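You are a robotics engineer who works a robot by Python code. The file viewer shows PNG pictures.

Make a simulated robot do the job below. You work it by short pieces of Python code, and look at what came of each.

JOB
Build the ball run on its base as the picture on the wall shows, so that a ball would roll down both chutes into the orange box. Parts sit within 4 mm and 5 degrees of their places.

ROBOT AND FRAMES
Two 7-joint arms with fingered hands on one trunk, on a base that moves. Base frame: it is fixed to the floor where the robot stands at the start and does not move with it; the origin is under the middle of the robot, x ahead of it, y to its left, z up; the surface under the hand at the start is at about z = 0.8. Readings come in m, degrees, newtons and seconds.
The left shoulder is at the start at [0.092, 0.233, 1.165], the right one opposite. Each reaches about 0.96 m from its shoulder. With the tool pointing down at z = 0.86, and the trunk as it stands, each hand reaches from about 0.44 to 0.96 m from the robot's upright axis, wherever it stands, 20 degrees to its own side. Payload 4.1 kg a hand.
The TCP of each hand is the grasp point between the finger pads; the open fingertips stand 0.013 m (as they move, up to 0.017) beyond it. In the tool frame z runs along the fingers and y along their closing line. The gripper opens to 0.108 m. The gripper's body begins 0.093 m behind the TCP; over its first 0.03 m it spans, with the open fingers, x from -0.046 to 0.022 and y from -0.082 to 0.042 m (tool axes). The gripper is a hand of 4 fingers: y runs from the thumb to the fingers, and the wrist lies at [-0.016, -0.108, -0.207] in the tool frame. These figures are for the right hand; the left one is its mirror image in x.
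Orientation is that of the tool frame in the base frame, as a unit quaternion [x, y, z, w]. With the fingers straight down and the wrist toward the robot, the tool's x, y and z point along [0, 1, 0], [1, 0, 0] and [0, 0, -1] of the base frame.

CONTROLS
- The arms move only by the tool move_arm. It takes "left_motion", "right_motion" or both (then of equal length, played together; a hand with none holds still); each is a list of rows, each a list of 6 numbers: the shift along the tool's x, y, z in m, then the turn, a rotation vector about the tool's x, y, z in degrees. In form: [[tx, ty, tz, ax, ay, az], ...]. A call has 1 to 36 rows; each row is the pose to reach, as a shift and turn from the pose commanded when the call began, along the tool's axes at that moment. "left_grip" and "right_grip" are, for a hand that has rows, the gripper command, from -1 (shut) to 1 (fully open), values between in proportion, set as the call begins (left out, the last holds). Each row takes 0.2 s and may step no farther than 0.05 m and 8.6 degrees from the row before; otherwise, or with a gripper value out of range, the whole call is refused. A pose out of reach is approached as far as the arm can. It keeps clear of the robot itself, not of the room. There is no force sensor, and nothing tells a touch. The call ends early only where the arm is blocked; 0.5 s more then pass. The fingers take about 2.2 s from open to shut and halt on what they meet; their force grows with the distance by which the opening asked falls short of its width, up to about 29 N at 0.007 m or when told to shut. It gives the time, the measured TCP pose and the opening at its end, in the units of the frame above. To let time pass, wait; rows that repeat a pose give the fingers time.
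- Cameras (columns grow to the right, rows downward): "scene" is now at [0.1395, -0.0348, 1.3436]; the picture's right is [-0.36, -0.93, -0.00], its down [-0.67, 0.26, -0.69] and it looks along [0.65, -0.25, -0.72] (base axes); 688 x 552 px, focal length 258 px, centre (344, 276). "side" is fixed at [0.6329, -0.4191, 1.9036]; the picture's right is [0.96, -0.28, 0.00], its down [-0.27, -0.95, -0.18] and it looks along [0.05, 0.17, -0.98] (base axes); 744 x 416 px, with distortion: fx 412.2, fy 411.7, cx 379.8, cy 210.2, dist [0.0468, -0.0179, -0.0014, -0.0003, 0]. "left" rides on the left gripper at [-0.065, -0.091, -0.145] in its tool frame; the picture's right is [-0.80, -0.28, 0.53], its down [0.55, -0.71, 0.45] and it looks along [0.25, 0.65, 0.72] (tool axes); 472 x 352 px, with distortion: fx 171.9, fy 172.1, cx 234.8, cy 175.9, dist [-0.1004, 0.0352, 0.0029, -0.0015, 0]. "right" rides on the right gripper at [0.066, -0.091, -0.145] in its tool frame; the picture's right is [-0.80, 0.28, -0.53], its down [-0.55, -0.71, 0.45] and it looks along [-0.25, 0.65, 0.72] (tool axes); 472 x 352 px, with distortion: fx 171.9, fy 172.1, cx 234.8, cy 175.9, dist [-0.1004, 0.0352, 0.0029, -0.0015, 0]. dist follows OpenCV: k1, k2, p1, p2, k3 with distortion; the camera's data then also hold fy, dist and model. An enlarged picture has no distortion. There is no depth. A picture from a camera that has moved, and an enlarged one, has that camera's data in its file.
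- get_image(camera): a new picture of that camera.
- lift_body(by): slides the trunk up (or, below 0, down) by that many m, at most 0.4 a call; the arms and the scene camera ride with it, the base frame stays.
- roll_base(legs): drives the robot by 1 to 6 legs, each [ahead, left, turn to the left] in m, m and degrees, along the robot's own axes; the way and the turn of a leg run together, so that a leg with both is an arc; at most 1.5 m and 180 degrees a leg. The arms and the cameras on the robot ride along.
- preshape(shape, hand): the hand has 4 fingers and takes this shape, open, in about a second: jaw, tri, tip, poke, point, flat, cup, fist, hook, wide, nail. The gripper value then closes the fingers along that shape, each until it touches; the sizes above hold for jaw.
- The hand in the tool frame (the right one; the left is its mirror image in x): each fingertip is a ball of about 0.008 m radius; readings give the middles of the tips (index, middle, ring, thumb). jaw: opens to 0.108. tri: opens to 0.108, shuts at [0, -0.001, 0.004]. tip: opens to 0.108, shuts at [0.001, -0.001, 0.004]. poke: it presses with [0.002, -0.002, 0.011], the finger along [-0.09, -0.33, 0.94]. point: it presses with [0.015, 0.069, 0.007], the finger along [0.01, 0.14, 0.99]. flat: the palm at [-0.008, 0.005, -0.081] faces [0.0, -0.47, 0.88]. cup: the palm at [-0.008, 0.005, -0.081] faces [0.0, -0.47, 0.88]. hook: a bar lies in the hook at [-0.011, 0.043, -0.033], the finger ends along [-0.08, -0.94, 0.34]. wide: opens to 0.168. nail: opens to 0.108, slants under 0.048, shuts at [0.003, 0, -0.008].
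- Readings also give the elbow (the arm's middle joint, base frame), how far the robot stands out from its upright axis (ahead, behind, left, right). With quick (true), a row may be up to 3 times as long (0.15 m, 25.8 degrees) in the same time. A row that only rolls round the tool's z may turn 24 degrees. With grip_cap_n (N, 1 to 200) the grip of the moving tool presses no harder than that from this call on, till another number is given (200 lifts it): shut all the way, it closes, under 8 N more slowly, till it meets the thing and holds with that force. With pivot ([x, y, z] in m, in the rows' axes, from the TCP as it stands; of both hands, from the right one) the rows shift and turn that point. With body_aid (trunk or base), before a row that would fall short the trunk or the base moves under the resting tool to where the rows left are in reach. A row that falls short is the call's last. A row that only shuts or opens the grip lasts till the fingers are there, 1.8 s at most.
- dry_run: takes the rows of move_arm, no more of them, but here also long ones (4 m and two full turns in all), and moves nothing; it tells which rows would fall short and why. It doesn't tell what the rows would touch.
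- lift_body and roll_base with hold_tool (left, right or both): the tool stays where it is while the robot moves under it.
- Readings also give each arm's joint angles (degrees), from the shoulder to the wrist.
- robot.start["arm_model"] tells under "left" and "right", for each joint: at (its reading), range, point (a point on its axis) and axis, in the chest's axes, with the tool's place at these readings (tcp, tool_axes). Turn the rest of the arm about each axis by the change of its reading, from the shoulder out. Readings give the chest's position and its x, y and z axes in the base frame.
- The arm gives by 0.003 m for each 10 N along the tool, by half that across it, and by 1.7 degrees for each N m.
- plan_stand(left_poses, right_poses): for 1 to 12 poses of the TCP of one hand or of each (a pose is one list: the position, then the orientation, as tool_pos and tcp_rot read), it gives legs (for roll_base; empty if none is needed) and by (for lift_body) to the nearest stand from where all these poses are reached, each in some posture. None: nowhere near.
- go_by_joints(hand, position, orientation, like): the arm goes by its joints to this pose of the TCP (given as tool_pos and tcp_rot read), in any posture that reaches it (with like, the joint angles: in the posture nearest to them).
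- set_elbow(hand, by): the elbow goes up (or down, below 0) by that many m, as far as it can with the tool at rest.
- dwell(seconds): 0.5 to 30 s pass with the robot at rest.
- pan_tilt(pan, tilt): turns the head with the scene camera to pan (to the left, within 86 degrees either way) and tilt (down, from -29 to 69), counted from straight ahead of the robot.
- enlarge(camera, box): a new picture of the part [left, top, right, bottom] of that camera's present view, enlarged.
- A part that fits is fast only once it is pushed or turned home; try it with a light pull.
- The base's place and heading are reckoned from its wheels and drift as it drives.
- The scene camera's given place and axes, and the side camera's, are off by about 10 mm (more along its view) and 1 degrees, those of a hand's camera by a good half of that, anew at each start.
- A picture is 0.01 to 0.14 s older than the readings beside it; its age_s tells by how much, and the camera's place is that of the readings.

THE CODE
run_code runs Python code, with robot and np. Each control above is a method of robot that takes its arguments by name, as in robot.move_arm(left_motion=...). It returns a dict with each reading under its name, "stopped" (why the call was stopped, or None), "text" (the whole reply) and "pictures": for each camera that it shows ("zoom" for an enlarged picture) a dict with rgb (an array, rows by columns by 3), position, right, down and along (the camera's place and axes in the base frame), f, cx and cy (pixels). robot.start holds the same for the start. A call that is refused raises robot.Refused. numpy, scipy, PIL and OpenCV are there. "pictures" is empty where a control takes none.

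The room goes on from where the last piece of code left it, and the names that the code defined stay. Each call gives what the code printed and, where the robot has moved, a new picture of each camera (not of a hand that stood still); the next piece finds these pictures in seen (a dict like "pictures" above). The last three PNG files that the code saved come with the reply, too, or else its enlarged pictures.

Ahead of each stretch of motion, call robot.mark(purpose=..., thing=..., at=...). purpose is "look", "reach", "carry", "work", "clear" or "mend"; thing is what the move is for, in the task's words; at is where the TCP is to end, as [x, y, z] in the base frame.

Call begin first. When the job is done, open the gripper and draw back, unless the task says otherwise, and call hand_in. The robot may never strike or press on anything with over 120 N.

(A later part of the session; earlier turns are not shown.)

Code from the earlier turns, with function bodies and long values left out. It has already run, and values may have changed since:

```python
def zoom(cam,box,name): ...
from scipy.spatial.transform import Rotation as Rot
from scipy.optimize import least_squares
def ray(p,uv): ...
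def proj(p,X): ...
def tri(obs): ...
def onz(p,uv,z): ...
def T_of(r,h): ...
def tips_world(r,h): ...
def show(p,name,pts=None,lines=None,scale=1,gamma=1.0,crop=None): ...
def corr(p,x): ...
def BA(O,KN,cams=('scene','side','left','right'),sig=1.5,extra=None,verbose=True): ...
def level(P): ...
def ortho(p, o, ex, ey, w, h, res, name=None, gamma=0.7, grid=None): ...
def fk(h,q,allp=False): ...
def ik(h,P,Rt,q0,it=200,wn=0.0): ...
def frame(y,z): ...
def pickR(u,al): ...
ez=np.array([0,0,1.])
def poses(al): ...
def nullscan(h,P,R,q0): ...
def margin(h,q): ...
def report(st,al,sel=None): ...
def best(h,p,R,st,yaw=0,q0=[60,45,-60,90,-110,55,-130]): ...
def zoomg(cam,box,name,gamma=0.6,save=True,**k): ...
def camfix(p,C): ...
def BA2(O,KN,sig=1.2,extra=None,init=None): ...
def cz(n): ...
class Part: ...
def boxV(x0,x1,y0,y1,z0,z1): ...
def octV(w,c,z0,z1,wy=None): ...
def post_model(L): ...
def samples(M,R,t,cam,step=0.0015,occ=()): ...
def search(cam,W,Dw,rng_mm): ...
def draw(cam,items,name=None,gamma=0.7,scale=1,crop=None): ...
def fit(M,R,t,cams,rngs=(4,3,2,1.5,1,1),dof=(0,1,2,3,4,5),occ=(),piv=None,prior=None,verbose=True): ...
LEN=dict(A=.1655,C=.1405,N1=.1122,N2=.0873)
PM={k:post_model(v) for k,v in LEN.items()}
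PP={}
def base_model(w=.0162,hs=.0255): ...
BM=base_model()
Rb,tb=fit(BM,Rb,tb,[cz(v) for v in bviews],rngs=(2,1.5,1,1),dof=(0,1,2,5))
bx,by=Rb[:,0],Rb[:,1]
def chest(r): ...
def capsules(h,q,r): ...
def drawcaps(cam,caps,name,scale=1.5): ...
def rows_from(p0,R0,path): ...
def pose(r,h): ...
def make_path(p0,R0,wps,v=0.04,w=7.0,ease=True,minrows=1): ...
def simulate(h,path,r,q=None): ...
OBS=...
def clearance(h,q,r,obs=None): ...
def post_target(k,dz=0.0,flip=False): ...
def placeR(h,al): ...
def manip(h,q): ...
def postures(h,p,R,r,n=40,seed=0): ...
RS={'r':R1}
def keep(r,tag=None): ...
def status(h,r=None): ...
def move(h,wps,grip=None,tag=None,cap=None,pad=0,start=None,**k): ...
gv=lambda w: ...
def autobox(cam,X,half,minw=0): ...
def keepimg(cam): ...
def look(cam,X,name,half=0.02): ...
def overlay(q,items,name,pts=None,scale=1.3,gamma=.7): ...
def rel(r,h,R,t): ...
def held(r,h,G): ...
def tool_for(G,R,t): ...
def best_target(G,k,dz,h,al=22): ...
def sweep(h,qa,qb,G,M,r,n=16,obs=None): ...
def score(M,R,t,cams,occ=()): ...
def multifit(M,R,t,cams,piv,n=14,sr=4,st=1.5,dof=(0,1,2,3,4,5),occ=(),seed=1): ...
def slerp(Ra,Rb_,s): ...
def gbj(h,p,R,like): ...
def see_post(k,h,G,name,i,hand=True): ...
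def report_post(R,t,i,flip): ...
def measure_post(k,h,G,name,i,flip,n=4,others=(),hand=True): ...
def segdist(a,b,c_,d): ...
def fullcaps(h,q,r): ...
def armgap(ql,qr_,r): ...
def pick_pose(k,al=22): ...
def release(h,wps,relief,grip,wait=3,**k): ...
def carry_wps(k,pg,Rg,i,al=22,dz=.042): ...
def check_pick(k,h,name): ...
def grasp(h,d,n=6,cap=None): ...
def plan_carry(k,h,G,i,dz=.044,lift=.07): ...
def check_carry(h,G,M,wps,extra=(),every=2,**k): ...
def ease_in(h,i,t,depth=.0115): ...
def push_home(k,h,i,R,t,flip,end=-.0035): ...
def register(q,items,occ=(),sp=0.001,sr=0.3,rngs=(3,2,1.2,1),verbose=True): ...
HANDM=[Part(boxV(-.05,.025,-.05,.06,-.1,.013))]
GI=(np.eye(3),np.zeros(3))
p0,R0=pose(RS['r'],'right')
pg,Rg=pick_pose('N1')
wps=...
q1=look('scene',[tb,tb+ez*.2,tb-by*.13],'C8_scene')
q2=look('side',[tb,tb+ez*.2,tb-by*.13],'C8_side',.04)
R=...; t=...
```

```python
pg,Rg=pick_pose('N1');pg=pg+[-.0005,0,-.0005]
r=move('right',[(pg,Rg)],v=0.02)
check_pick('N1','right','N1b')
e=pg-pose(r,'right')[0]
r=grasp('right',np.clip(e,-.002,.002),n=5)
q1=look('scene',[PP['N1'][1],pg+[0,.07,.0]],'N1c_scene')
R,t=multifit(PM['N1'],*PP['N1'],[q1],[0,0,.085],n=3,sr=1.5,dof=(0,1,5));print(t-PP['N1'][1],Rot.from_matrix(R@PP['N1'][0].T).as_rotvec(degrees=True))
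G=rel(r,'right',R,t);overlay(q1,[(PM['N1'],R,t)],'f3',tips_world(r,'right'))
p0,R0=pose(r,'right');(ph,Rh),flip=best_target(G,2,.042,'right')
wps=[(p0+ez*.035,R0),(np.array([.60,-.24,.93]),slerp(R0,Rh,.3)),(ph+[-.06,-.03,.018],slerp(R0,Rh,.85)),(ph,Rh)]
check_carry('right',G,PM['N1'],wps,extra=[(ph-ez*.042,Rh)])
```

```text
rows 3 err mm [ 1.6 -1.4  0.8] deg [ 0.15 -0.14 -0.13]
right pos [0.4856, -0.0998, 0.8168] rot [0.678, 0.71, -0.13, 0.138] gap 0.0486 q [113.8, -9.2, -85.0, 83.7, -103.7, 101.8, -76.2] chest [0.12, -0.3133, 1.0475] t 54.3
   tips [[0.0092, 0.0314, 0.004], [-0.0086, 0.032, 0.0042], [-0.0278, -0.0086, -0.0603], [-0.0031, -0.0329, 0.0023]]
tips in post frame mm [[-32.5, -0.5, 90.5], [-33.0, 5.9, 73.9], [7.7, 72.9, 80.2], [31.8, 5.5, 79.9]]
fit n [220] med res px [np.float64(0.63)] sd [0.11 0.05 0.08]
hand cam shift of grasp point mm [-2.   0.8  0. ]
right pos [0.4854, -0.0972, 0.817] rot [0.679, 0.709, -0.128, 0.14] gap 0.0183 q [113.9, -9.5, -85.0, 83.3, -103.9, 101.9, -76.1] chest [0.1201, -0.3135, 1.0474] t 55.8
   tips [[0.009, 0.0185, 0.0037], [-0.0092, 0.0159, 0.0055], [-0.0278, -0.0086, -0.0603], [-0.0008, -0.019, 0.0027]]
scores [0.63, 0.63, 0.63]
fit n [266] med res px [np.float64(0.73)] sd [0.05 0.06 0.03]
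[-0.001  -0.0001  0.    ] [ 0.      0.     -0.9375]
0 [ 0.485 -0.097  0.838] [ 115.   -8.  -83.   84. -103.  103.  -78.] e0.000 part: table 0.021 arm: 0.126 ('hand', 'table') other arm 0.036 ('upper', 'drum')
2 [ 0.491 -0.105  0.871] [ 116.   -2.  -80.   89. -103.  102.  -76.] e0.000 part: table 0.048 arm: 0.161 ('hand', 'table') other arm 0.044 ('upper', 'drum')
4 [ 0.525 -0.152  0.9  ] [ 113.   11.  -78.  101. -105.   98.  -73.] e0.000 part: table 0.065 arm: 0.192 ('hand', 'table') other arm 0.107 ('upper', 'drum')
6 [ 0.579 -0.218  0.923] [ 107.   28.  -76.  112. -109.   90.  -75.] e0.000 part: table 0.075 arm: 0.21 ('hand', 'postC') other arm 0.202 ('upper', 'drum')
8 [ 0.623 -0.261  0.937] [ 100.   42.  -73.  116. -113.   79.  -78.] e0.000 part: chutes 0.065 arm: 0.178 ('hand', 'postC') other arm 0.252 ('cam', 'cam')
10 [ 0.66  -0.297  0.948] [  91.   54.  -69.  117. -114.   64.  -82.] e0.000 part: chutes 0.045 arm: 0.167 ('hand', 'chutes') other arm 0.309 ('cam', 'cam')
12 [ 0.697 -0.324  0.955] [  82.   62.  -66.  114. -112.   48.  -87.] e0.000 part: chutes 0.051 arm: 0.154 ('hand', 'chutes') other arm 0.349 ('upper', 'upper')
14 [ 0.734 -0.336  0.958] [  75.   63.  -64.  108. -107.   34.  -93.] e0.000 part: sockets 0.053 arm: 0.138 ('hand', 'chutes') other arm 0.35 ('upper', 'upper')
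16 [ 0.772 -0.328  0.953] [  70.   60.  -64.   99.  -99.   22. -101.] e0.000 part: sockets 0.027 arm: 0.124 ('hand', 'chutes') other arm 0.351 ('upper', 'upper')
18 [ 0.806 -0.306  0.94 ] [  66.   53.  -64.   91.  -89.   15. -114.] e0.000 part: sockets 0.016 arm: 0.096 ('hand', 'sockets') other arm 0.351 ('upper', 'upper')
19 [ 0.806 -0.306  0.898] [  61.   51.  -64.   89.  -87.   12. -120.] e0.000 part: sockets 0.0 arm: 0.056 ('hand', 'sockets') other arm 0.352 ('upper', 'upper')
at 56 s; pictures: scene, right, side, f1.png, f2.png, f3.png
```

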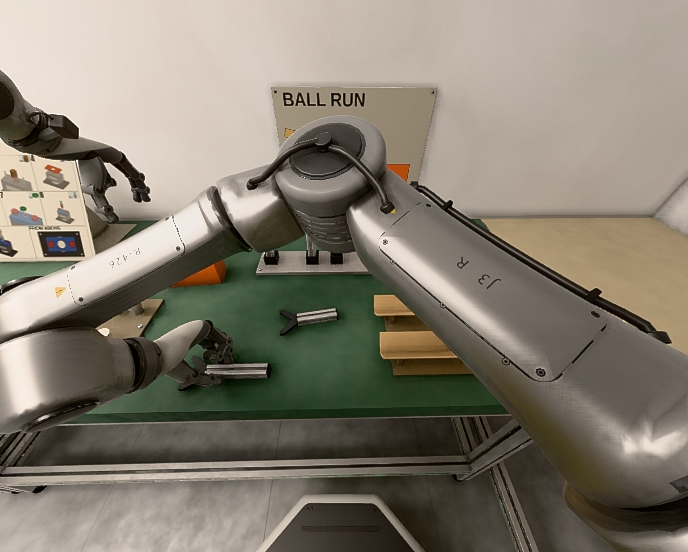

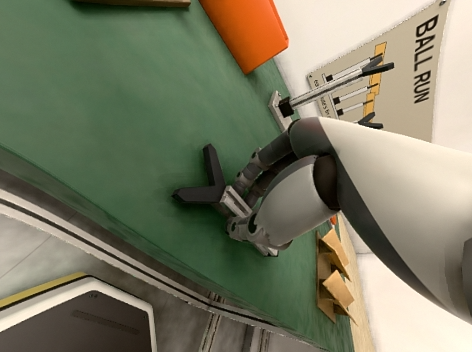

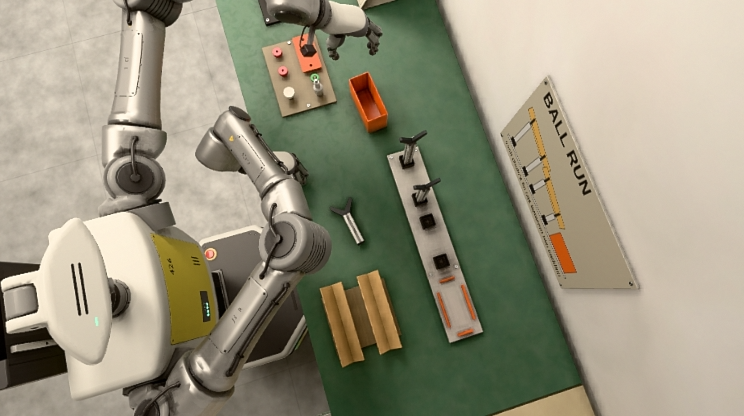

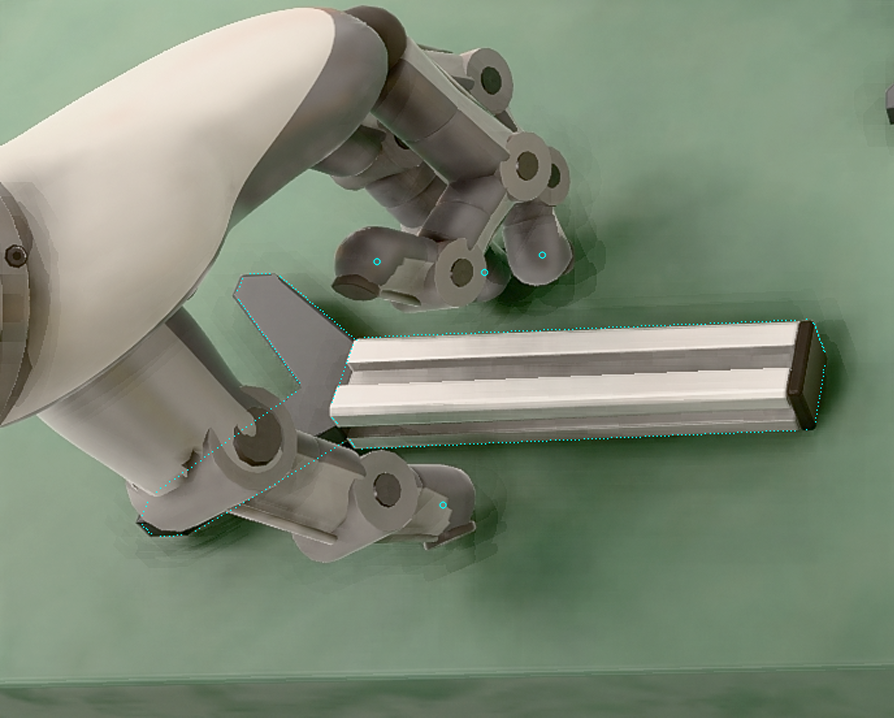

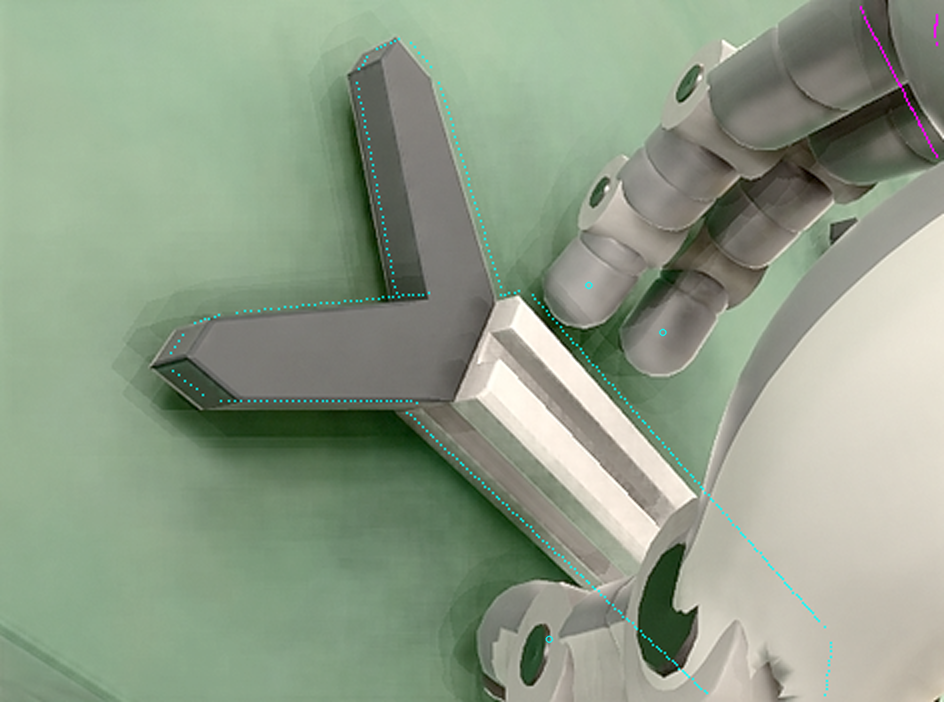

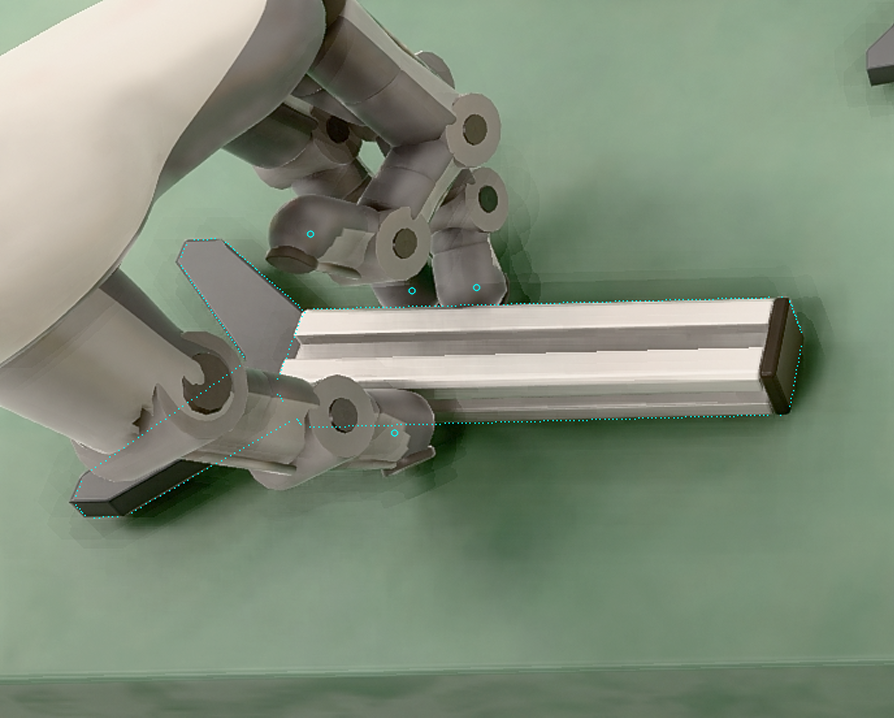

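```python
robot.mark(purpose='carry',thing='third post to the third socket',at=(ph-ez*.042).tolist())
r=move('right',wps)
print(clearance('right',np.array(r['right_joint angles']),r))
for k,i in (('A',0),('C',1)): PP[k]=post_target(i,.0013)
oth=[(PM[k],*PP[k]) for k in ('A','C')]
R,t=measure_post('N1','right',G,'N1d',2,flip,n=8,others=oth)
```

```text
rows 19 err mm [-0.8  0.4 -4.9] deg [-0.23  0.34 -0.05]
right pos [0.8054, -0.306, 0.9351] rot [0.581, 0.592, 0.394, -0.396] gap 0.0143 q [66.6, 53.6, -64.8, 91.8, -92.3, 14.8, -109.5] chest [0.1215, -0.3152, 1.05] t 60.8
   tips [[0.0083, 0.0155, 0.0039], [-0.01, 0.0134, 0.0046], [-0.0272, -0.0039, -0.0708], [0.0, -0.0146, 0.002]]
(np.float64(0.096), ('hand', 'sockets'))
reg scene [-0.   0.   0.1] [ 0.01  0.   -0.01] n 787 med 0.34
reg side [ 0.1  0.  -0.1] [-0.    0.    0.01] n 613 med 0.49
reg right [ 1.3 -0.3  0.7] [ 0.17  0.11 -0.18] n 751 med 0.29
scores [0.25, 0.21, 0.21, 0.21, 0.2, 0.2]
fit n [126, 205, 136] med res px [np.float64(1.35), np.float64(0.76), np.float64(0.83)] sd [0.1  0.07 0.16 0.06 0.07 0.17]
foot rel socket mm [-1.8 -7.4 27.6] rot deg [-3.2   1.63 -3.34]
foot rel socket mm [-0.4 -6.6 27.1] rot deg [-2.91  1.17 -3.4 ]
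at 61 s; pictures: scene, right, side, f1.png, f2.png, f3.png
```

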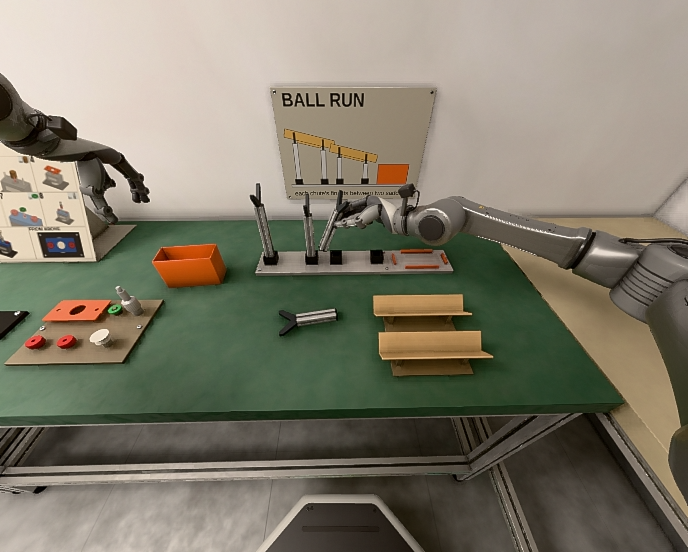

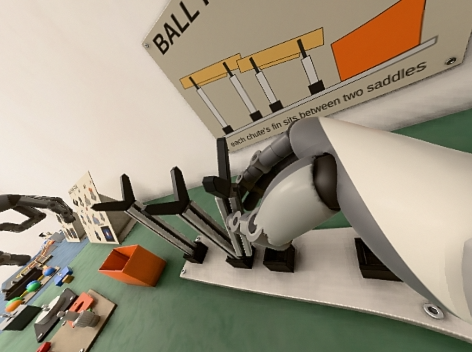

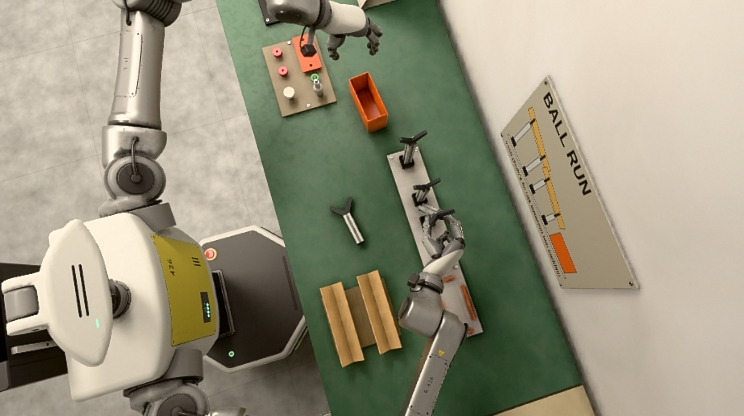

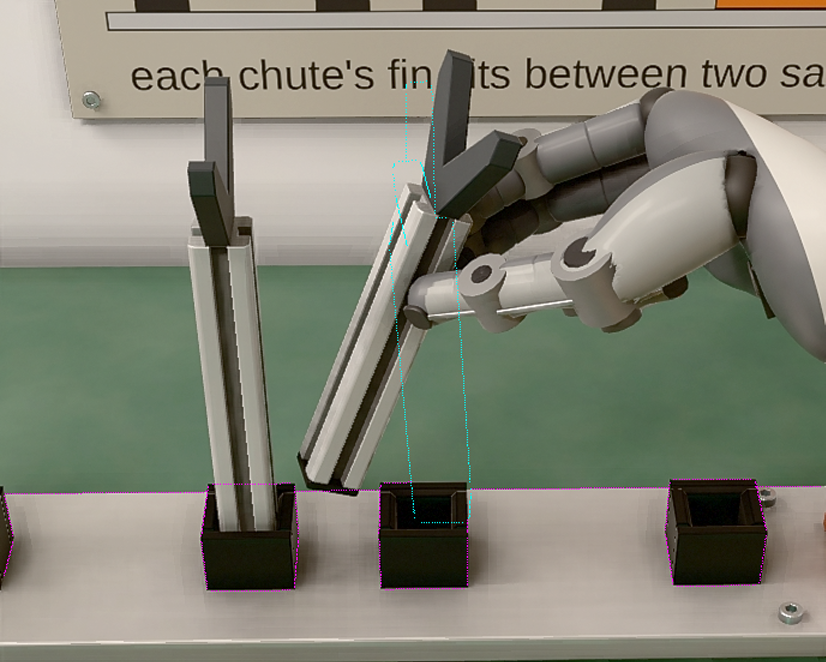

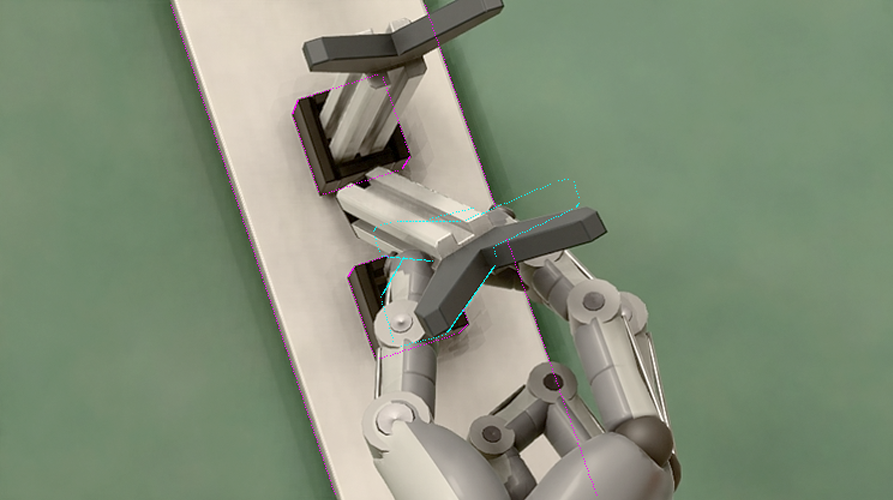

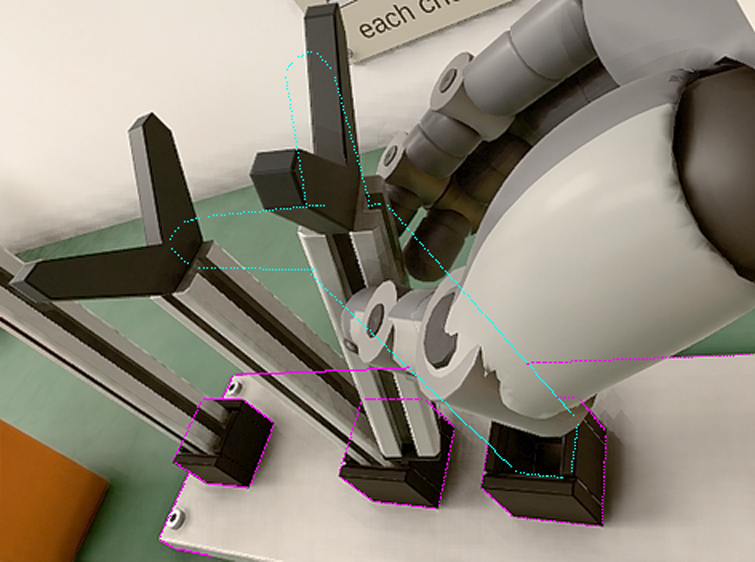

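```python
Rq,tq=held(RS['r'],'right',G);qs=[cz('N1d_'+n) for n in('scene','side','hand')]
qr=[register(q,[(BM,Rb,tb)]+oth,sp=(.0002 if j<2 else .001),sr=(.03 if j<2 else .2)) for j,q in enumerate(qs)]
# hand-clicked starting points
clk=[((455,51),(596,215),(322,4)),((505,135),(432,322),(275,152))]
tipF=tri([(qr[0],np.array(clk[0][0])/1.2),(qr[1],np.array(clk[0][1])/1.2)]);tipN=tri([(qr[0],np.array(clk[1][0])/1.2),(qr[1],np.array(clk[1][1])/1.2)])
foot=tri([(qr[0],np.array((328,480))/1.2),(qr[1],np.array((365,200))/1.2)]);print(tipF,tipN,foot)
zz=(tipF[0]+tipN[0])/2-foot[0];zz/=np.linalg.norm(zz);xx=(tipF[0]-tipN[0])*(-1 if flip else 1);xx-=zz*(xx@zz);xx/=np.linalg.norm(xx)
R=np.stack([xx,np.cross(zz,xx),zz],1);t=(tipF[0]+tipN[0])/2-zz*(LEN['N1']+.038)
R,t=multifit(PM['N1'],R,t,qr,[0,0,.085],n=8,sr=3,occ=[(BM,Rb,tb)]+oth);report_post(R,t,2,flip)
tp=tips_world(RS['r'],'right');print('tips in post frame mm',((tp-t)@R*1000).round(1).tolist())
for j,q in enumerate(qr): overlay(q,[(PM['N1'],R,t),(BM,Rb,tb)],'f%d'%(j+1),tp,scale=1.3 if j<2 else 1.8)
```

```text
reg scene [-0.   0.   0.1] [ 0.01  0.   -0.01] n 800 med 0.35
reg side [ 0.1  0.  -0.1] [-0.    0.    0.01] n 636 med 0.49
reg right [ 1.4 -0.4  1.1] [ 0.13  0.1  -0.15] n 827 med 0.3
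(array([ 0.8413, -0.3114,  0.9985]), [0.6, 0.6]) (array([ 0.7826, -0.3281,  0.9983]), [0.3, 0.3]) (array([ 0.7967, -0.2653,  0.8567]), [0.6, 0.6])
scores [0.75, 0.75, 0.75, 0.75, 0.75, 0.5]
fit n [299, 273, 285] med res px [np.float64(0.25), np.float64(0.53), np.float64(0.31)] sd [0.04 0.03 0.06 0.02 0.04 0.06]
foot rel socket mm [-7.3 34.3 46.5] rot deg [22.4   2.47 13.65]
tips in post frame mm [[-14.1, 3.7, 91.5], [-10.6, 15.4, 77.7], [25.1, 75.0, 115.8], [16.2, 3.9, 83.9]]
at 61 s; pictures: f1.png, f2.png, f3.png
```

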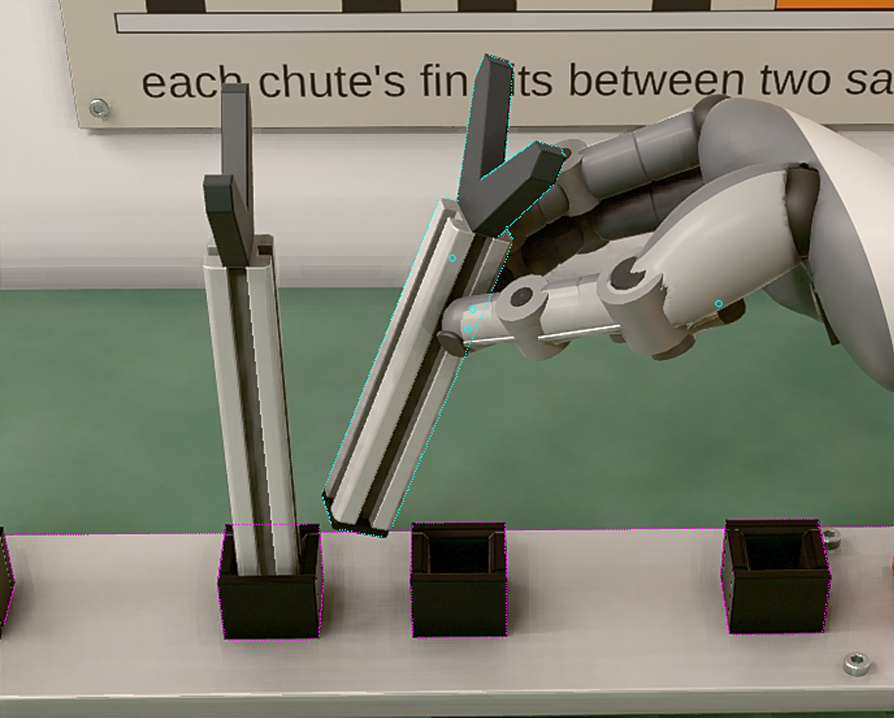

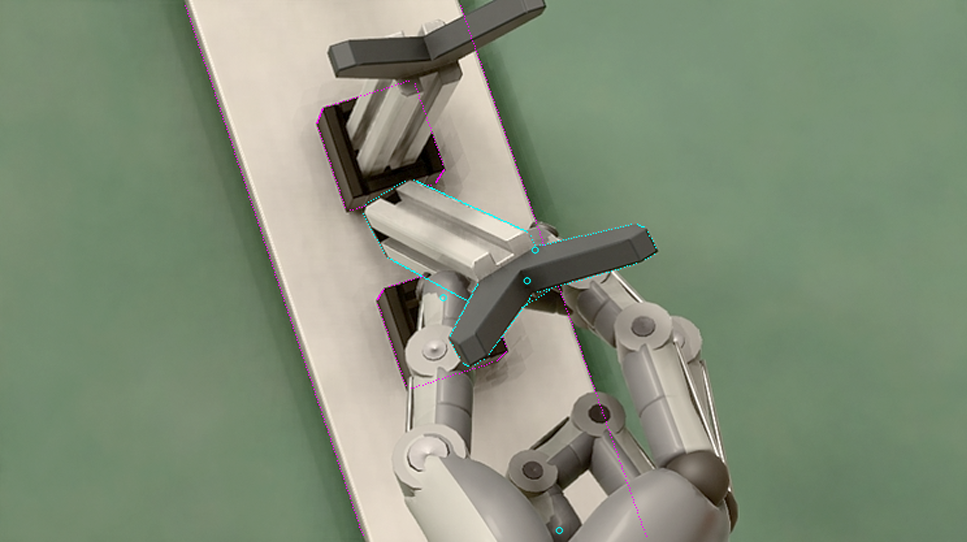

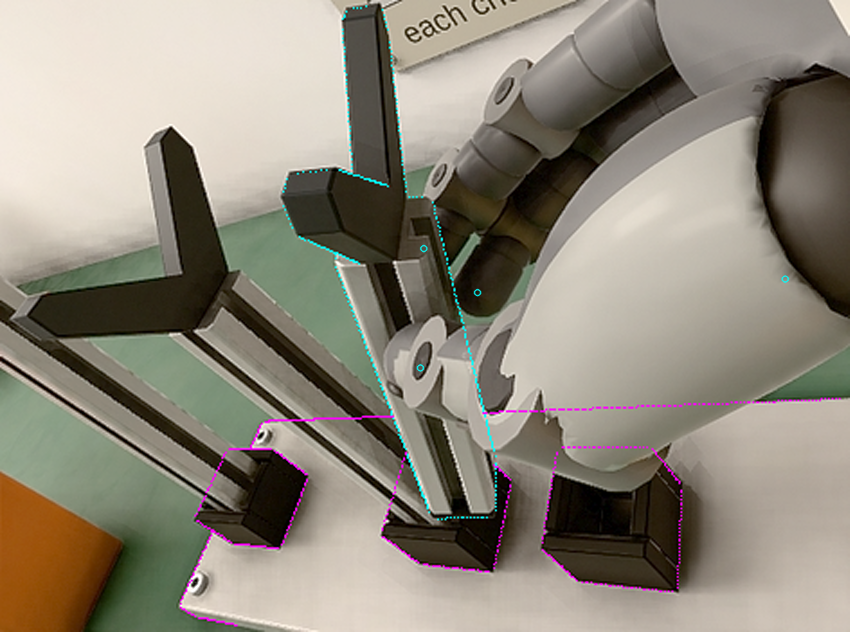

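```python
G=rel(RS['r'],'right',R,t)
ph,Rh=tool_for(G,*post_target(2,.038,flip))
check_carry('right',G,PM['N1'],[(ph,Rh)],extra=[(ph-ez*.02,Rh),(ph-ez*.04,Rh)],w=5)
p0,R0=pose(RS['r'],'right')
print(robot.dry_run(right_motion=rows_from(p0,R0,make_path(p0,R0,[(ph,Rh)],w=5)+[(ph-ez*.04,Rh)]))['text'])
```

```text
0 [ 0.805 -0.306  0.935] [  69.   54.  -66.   92. -100.   16. -101.] e0.000 part: postC 0.01 arm: 0.098 ('hand', 'sockets') other arm 0.351 ('upper', 'upper')
2 [ 0.804 -0.307  0.936] [  71.   54.  -63.   97. -119.   29.  -83.] e0.000 part: sockets 0.013 arm: 0.115 ('hand', 'sockets') other arm 0.351 ('upper', 'upper')
4 [ 0.804 -0.308  0.936] [  74.   53.  -61.  101. -128.   42.  -77.] e0.000 part: sockets 0.012 arm: 0.127 ('hand', 'postC') other arm 0.35 ('upper', 'upper')
6 [ 0.803 -0.308  0.936] [  77.   52.  -62.  103. -132.   50.  -74.] e0.000 part: sockets 0.012 arm: 0.119 ('hand', 'postC') other arm 0.35 ('upper', 'upper')
7 [ 0.803 -0.308  0.916] [  75.   51.  -62.  103. -135.   50.  -73.] e0.000 part: sockets 0.0 arm: 0.115 ('hand', 'chutes') other arm 0.35 ('upper', 'upper')
8 [ 0.803 -0.308  0.896] [  73.   51.  -63.  103. -137.   49.  -72.] e0.000 part: sockets 0.0 arm: 0.097 ('hand', 'chutes') other arm 0.35 ('upper', 'upper')
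every row is in reach
right fingertips at the last pose, as now bent (base frame): [[0.82, -0.303, 0.901], [0.816, -0.315, 0.887], [0.783, -0.375, 0.925], [0.79, -0.304, 0.893]]
at 61 s; pictures: scene, side
```

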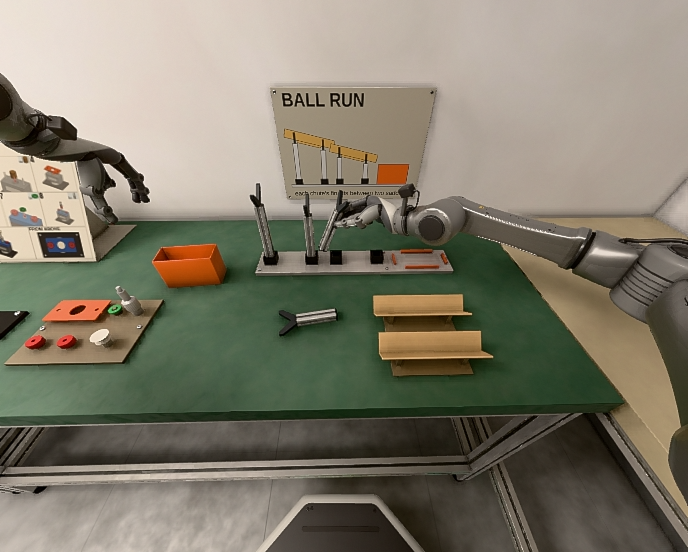

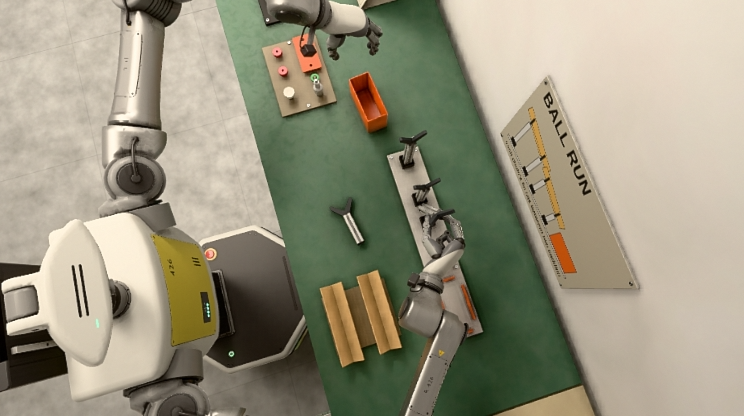

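```python
robot.mark(purpose='mend',thing='third post, set upright again over its socket',at=ph.tolist())
r=move('right',[(ph,Rh)],w=5)
R,t=measure_post('N1','right',G,'N1e',2,flip,n=8,others=oth)
tp=tips_world(RS['r'],'right');print('tips in post frame mm',((tp-t)@R*1000).round(1).tolist())
```

```text
rows 7 err mm [ 0.1 -0.9  0.4] deg [0.05 0.48 0.26]
right pos [0.8033, -0.3092, 0.9369] rot [0.702, 0.595, 0.328, -0.215] gap 0.0143 q [79.2, 52.6, -64.6, 103.5, -130.9, 49.4, -72.1] chest [0.1218, -0.3155, 1.0472] t 62.7
   tips [[0.0066, 0.0151, 0.0033], [-0.01, 0.0134, 0.0046], [-0.0272, -0.0039, -0.0708], [0.0, -0.0146, 0.002]]
reg scene [-0.   0.   0.1] [ 0. -0. -0.] n 766 med 0.33
reg side [ 0.  -0.  -0.1] [-0.    0.    0.01] n 605 med 0.48
reg right [0.1 0.7 0.7] [ 0.17  0.09 -0.06] n 857 med 0.25
scores [0.74, 0.74, 0.74, 0.74, 0.74, 0.74]
fit n [341, 218, 279] med res px [np.float64(0.25), np.float64(0.52), np.float64(0.28)] sd [0.09 0.02 0.11 0.02 0.06 0.06]
foot rel socket mm [ 0.1  1.4 38.1] rot deg [0.65 0.2  0.19]
foot rel socket mm [-1.6  1.3 38.2] rot deg [0.62 0.73 0.26]
tips in post frame mm [[-13.6, 6.4, 91.0], [-10.7, 16.8, 78.2], [24.9, 76.0, 116.9], [16.1, 5.2, 84.3]]
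at 63 s; pictures: scene, right, side, f1.png, f2.png, f3.png
```

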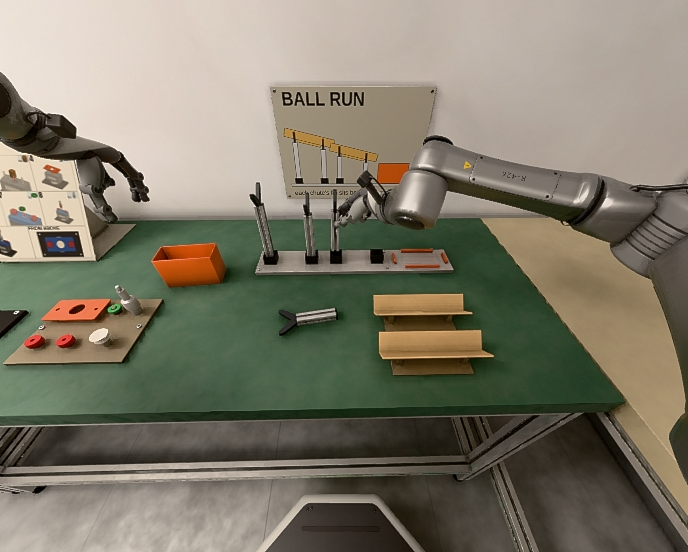

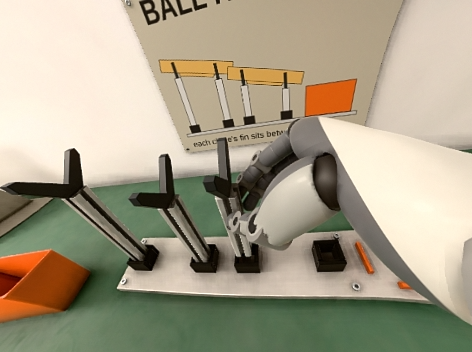

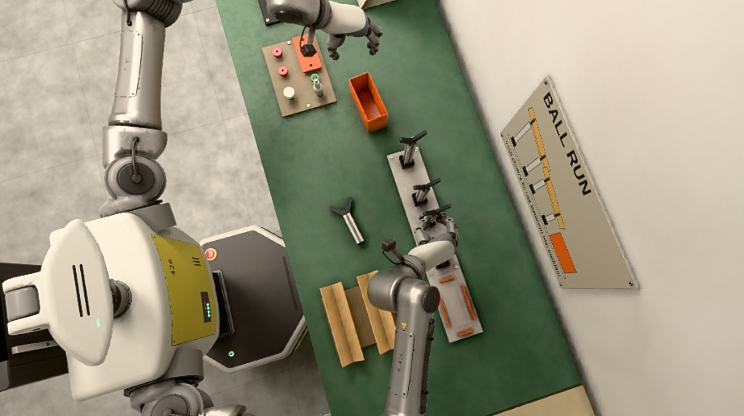

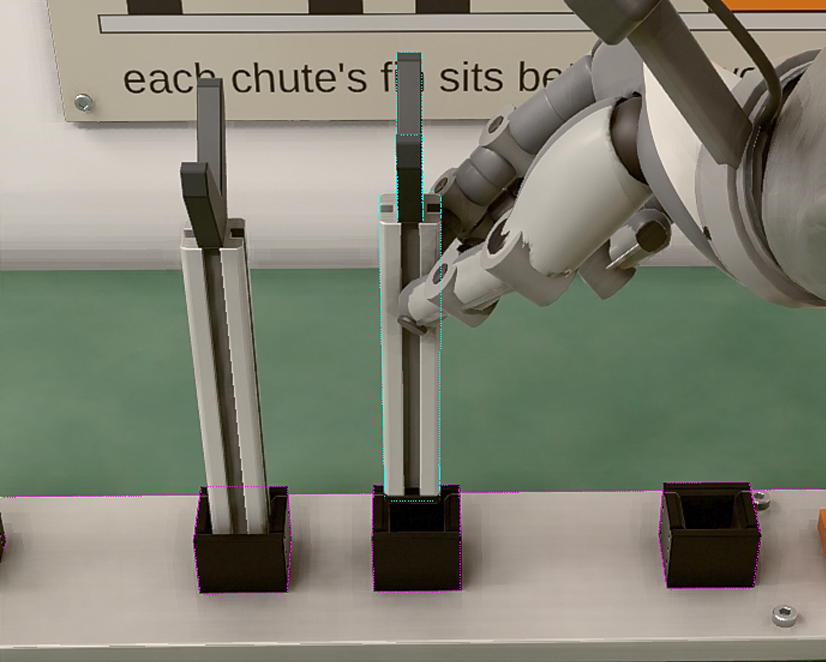

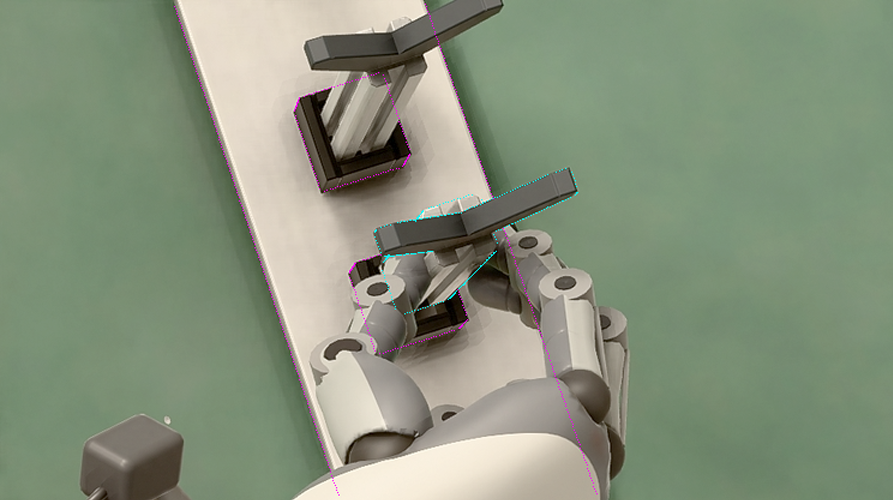

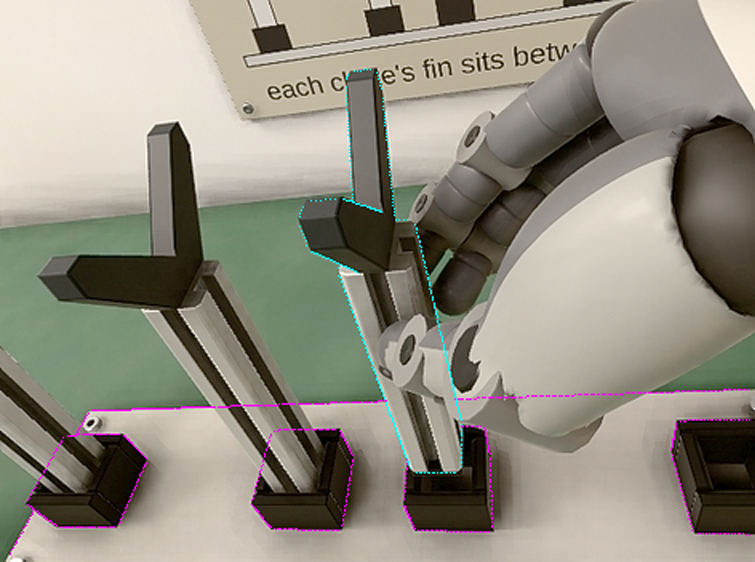

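```python
G=rel(RS['r'],'right',R,t)
robot.mark(purpose='carry',thing='third post into the third socket',at=(ph-ez*.038).tolist())
ease_in('right',2,t+np.array([.0005,0,0]),depth=.021)
R,t=measure_post('N1','right',G,'N1f',2,flip,others=oth)
```

```text
right pos [0.8033, -0.3102, 0.9163] rot [0.701, 0.595, 0.328, -0.217] gap 0.0149 q [77.2, 52.1, -65.0, 103.5, -133.3, 48.4, -71.4] chest [0.1216, -0.3154, 1.0472] t 65.0
   tips [[0.0107, 0.0138, 0.0041], [-0.0086, 0.0128, 0.0029], [-0.0272, -0.0039, -0.0708], [0.0, -0.0157, 0.0018]]
[-0.2819  0.3341  0.4   ]
reg scene [-0.   0.1  0.1] [ 0.01 -0.   -0.  ] n 952 med 0.36
reg side [ 0.  -0.  -0.1] [-0.    0.    0.02] n 591 med 0.48
reg right [1.8 1.1 0.2] [0.22 0.22 0.  ] n 750 med 0.25
scores [0.75, 0.75, 0.75, 0.75]
fit n [269, 142, 248] med res px [np.float64(0.2), np.float64(0.24), np.float64(0.15)] sd [0.11 0.03 0.09 0.02 0.08 0.05]
foot rel socket mm [ 0.4  0.  17.2] rot deg [ 0.78 -0.69  2.23]
foot rel socket mm [-0.   0.1 17.3] rot deg [ 0.8  -0.55  2.23]
at 65 s; pictures: scene, right, side, f1.png, f2.png, f3.png
```

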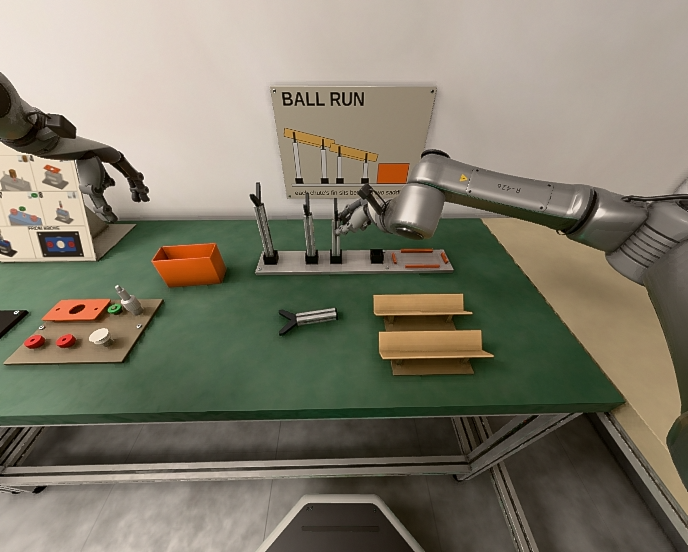

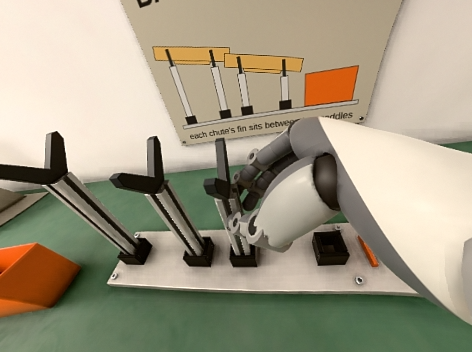

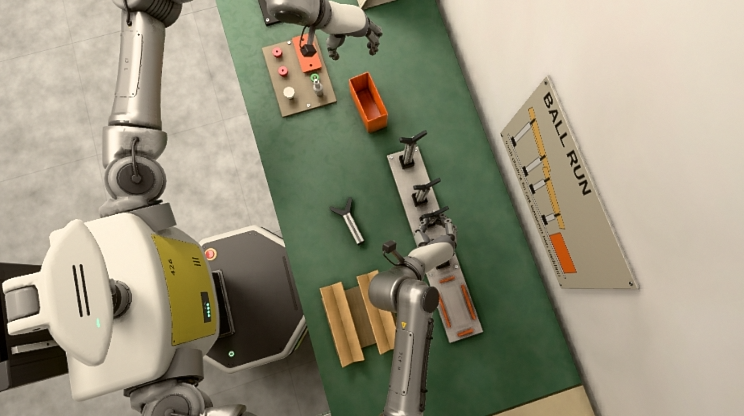

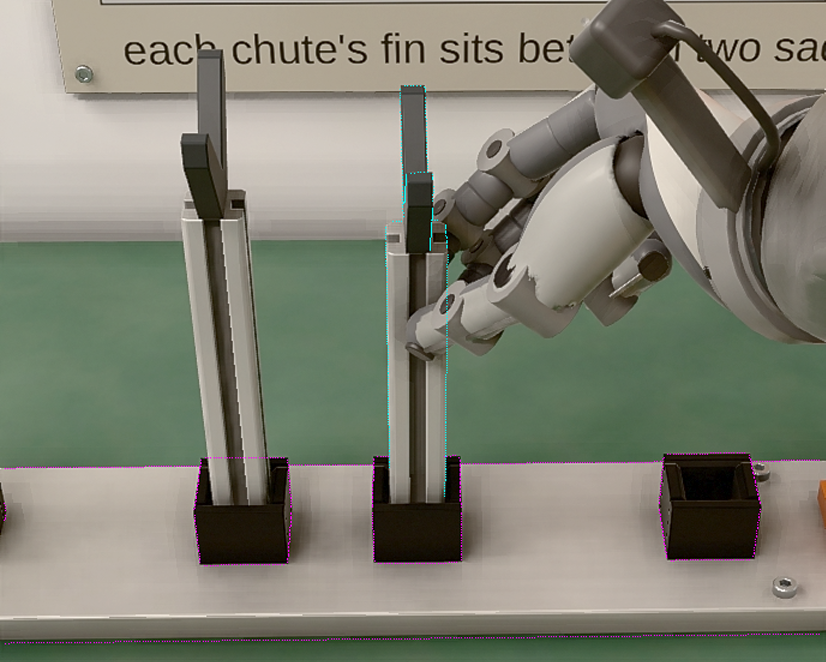

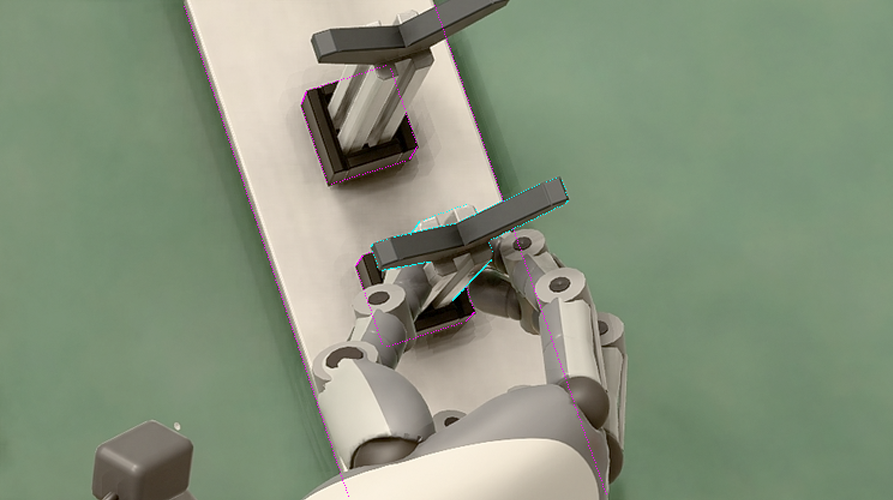

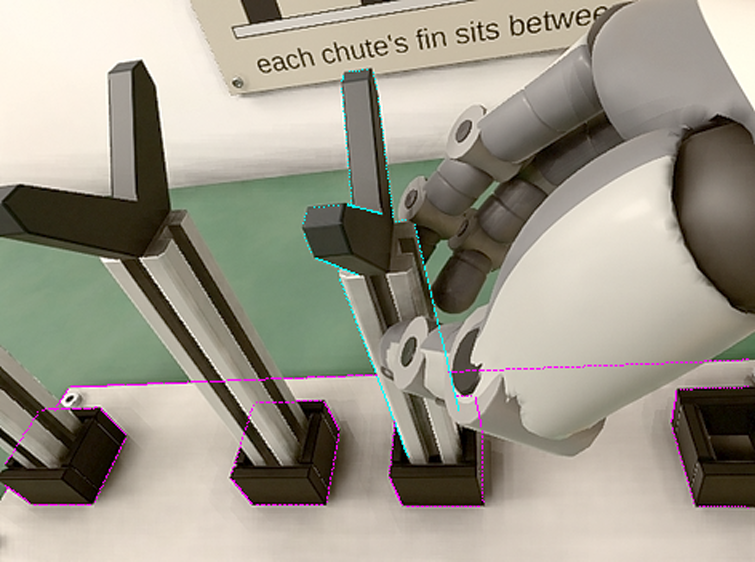

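```python
G,relief=push_home('N1','right',2,R,t,flip,end=-.003)
R,t=measure_post('N1','right',G,'N1g',2,flip,others=oth)
PP['N1']=(R,t);OBS['postN1']=(0.77,0.842,-0.312,-0.288,0.8,0.965)
p0,R0=pose(RS['r'],'right');pg,Rg=pick_pose('N2',20)
wps=[(p0-by*.055+ez*.03,R0),(np.array([.70,-.35,.945]),slerp(R0,Rg,.4)),(pg+[.012,-.02,.075],slerp(R0,Rg,.92)),(pg+ez*.04,Rg)]
check_carry('right',GI,HANDM,wps,extra=[(pg,Rg)],every=1)
```

```text
right pos [0.8047, -0.3089, 0.8997] rot [0.714, 0.583, 0.329, -0.206] gap 0.015 q [76.0, 50.7, -65.1, 104.1, -137.2, 51.1, -68.3] chest [0.1189, -0.3167, 1.0471] t 66.5
   tips [[0.0107, 0.0138, 0.0041], [-0.0086, 0.0128, 0.0029], [-0.0272, -0.0039, -0.0708], [0.0, -0.0157, 0.0018]]
short by mm [1.0668 0.0198 3.5232]
reg scene [-0.   0.1  0.1] [ 0.01 -0.   -0.  ] n 966 med 0.35
reg side [ 0.  -0.  -0.1] [-0.01  0.    0.  ] n 561 med 0.48
reg right [ 1.7 -0.2  1.4] [0.14 0.13 0.03] n 655 med 0.26
scores [0.83, 0.83, 0.83, 0.83]
fit n [283, 180, 233] med res px [np.float64(0.21), np.float64(0.25), np.float64(0.22)] sd [0.12 0.03 0.11 0.03 0.1  0.05]
foot rel socket mm [ 0.4 -0.4  1.6] rot deg [0.06 0.   0.52]
foot rel socket mm [ 0.4 -0.3  1.5] rot deg [0.08 0.   0.54]
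0 [ 0.806 -0.332  0.911] [  76.   54.  -65.  104. -134.   49.  -71.] e0.000 part: postN1 0.0 arm: 0.08 ('hand', 'postN1') other arm 0.35 ('upper', 'upper')
1 [ 0.806 -0.356  0.924] [  77.   58.  -65.  104. -130.   47.  -74.] e0.000 part: postN1 0.009 arm: 0.104 ('hand', 'postN1') other arm 0.35 ('upper', 'upper')
2 [ 0.805 -0.364  0.931] [  78.   59.  -66.  104. -128.   47.  -76.] e0.000 part: postN1 0.016 arm: 0.112 ('hand', 'postN1') other arm 0.35 ('upper', 'upper')
3 [ 0.792 -0.363  0.936] [  81.   59.  -67.  105. -125.   50.  -80.] e0.000 part: postN1 0.024 arm: 0.115 ('hand', 'postN1') other arm 0.35 ('upper', 'upper')
4 [ 0.766 -0.36   0.941] [  84.   59.  -69.  109. -123.   56.  -82.] e0.000 part: postN1 0.021 arm: 0.123 ('hand', 'postN1') other arm 0.349 ('upper', 'upper')
5 [ 0.732 -0.356  0.944] [  88.   59.  -70.  113. -121.   62.  -83.] e0.000 part: postN1 0.022 arm: 0.136 ('hand', 'postN1') other arm 0.349 ('cam', 'cam')
6 [ 0.703 -0.351  0.945] [  92.   57.  -71.  116. -119.   69.  -84.] e0.000 part: postN1 0.016 arm: 0.15 ('hand', 'postN1') other arm 0.332 ('cam', 'cam')
7 [ 0.684 -0.343  0.943] [  95.   54.  -72.  117. -118.   74.  -86.] e0.000 part: postN1 0.025 arm: 0.156 ('hand', 'postN1') other arm 0.314 ('cam', 'cam')
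8 [ 0.668 -0.328  0.937] [  98.   50.  -74.  116. -116.   79.  -87.] e0.000 part: postN1 0.042 arm: 0.158 ('hand', 'postN1') other arm 0.293 ('cam', 'cam')
9 [ 0.653 -0.31   0.928] [ 101.   44.  -76.  115. -115.   84.  -89.] e0.000 part: postN1 0.056 arm: 0.161 ('hand', 'postN1') other arm 0.272 ('cam', 'cam')
10 [ 0.64  -0.292  0.916] [ 103.   38.  -78.  113. -115.   87.  -90.] e0.000 part: chutes 0.066 arm: 0.162 ('hand', 'postC') other arm 0.255 ('cam', 'cam')
11 [ 0.63  -0.275  0.904] [ 104.   33.  -80.  110. -114.   90.  -91.] e0.000 part: chutes 0.071 arm: 0.162 ('hand', 'postC') other arm 0.235 ('cam', 'drum')
12 [ 0.621 -0.261  0.892] [ 106.   28.  -82.  108. -113.   93.  -92.] e0.000 part: table 0.072 arm: 0.166 ('hand', 'postC') other arm 0.209 ('cam', 'drum')
13 [ 0.614 -0.25   0.875] [ 106.   24.  -83.  106. -113.   94.  -93.] e0.000 part: table 0.054 arm: 0.164 ('hand', 'table') other arm 0.191 ('cam', 'drum')
14 [ 0.608 -0.241  0.856] [ 105.   21.  -85.  104. -114.   95.  -93.] e0.000 part: table 0.036 arm: 0.145 ('hand', 'table') other arm 0.18 ('cam', 'drum')
15 [ 0.608 -0.241  0.816] [ 102.   19.  -88.  104. -118.   93.  -90.] e0.000 part: table 0.0 arm: 0.105 ('hand', 'table') other arm 0.191 ('cam', 'drum')
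at 66 s; pictures: scene, right, side, f1.png, f2.png, f3.png
```

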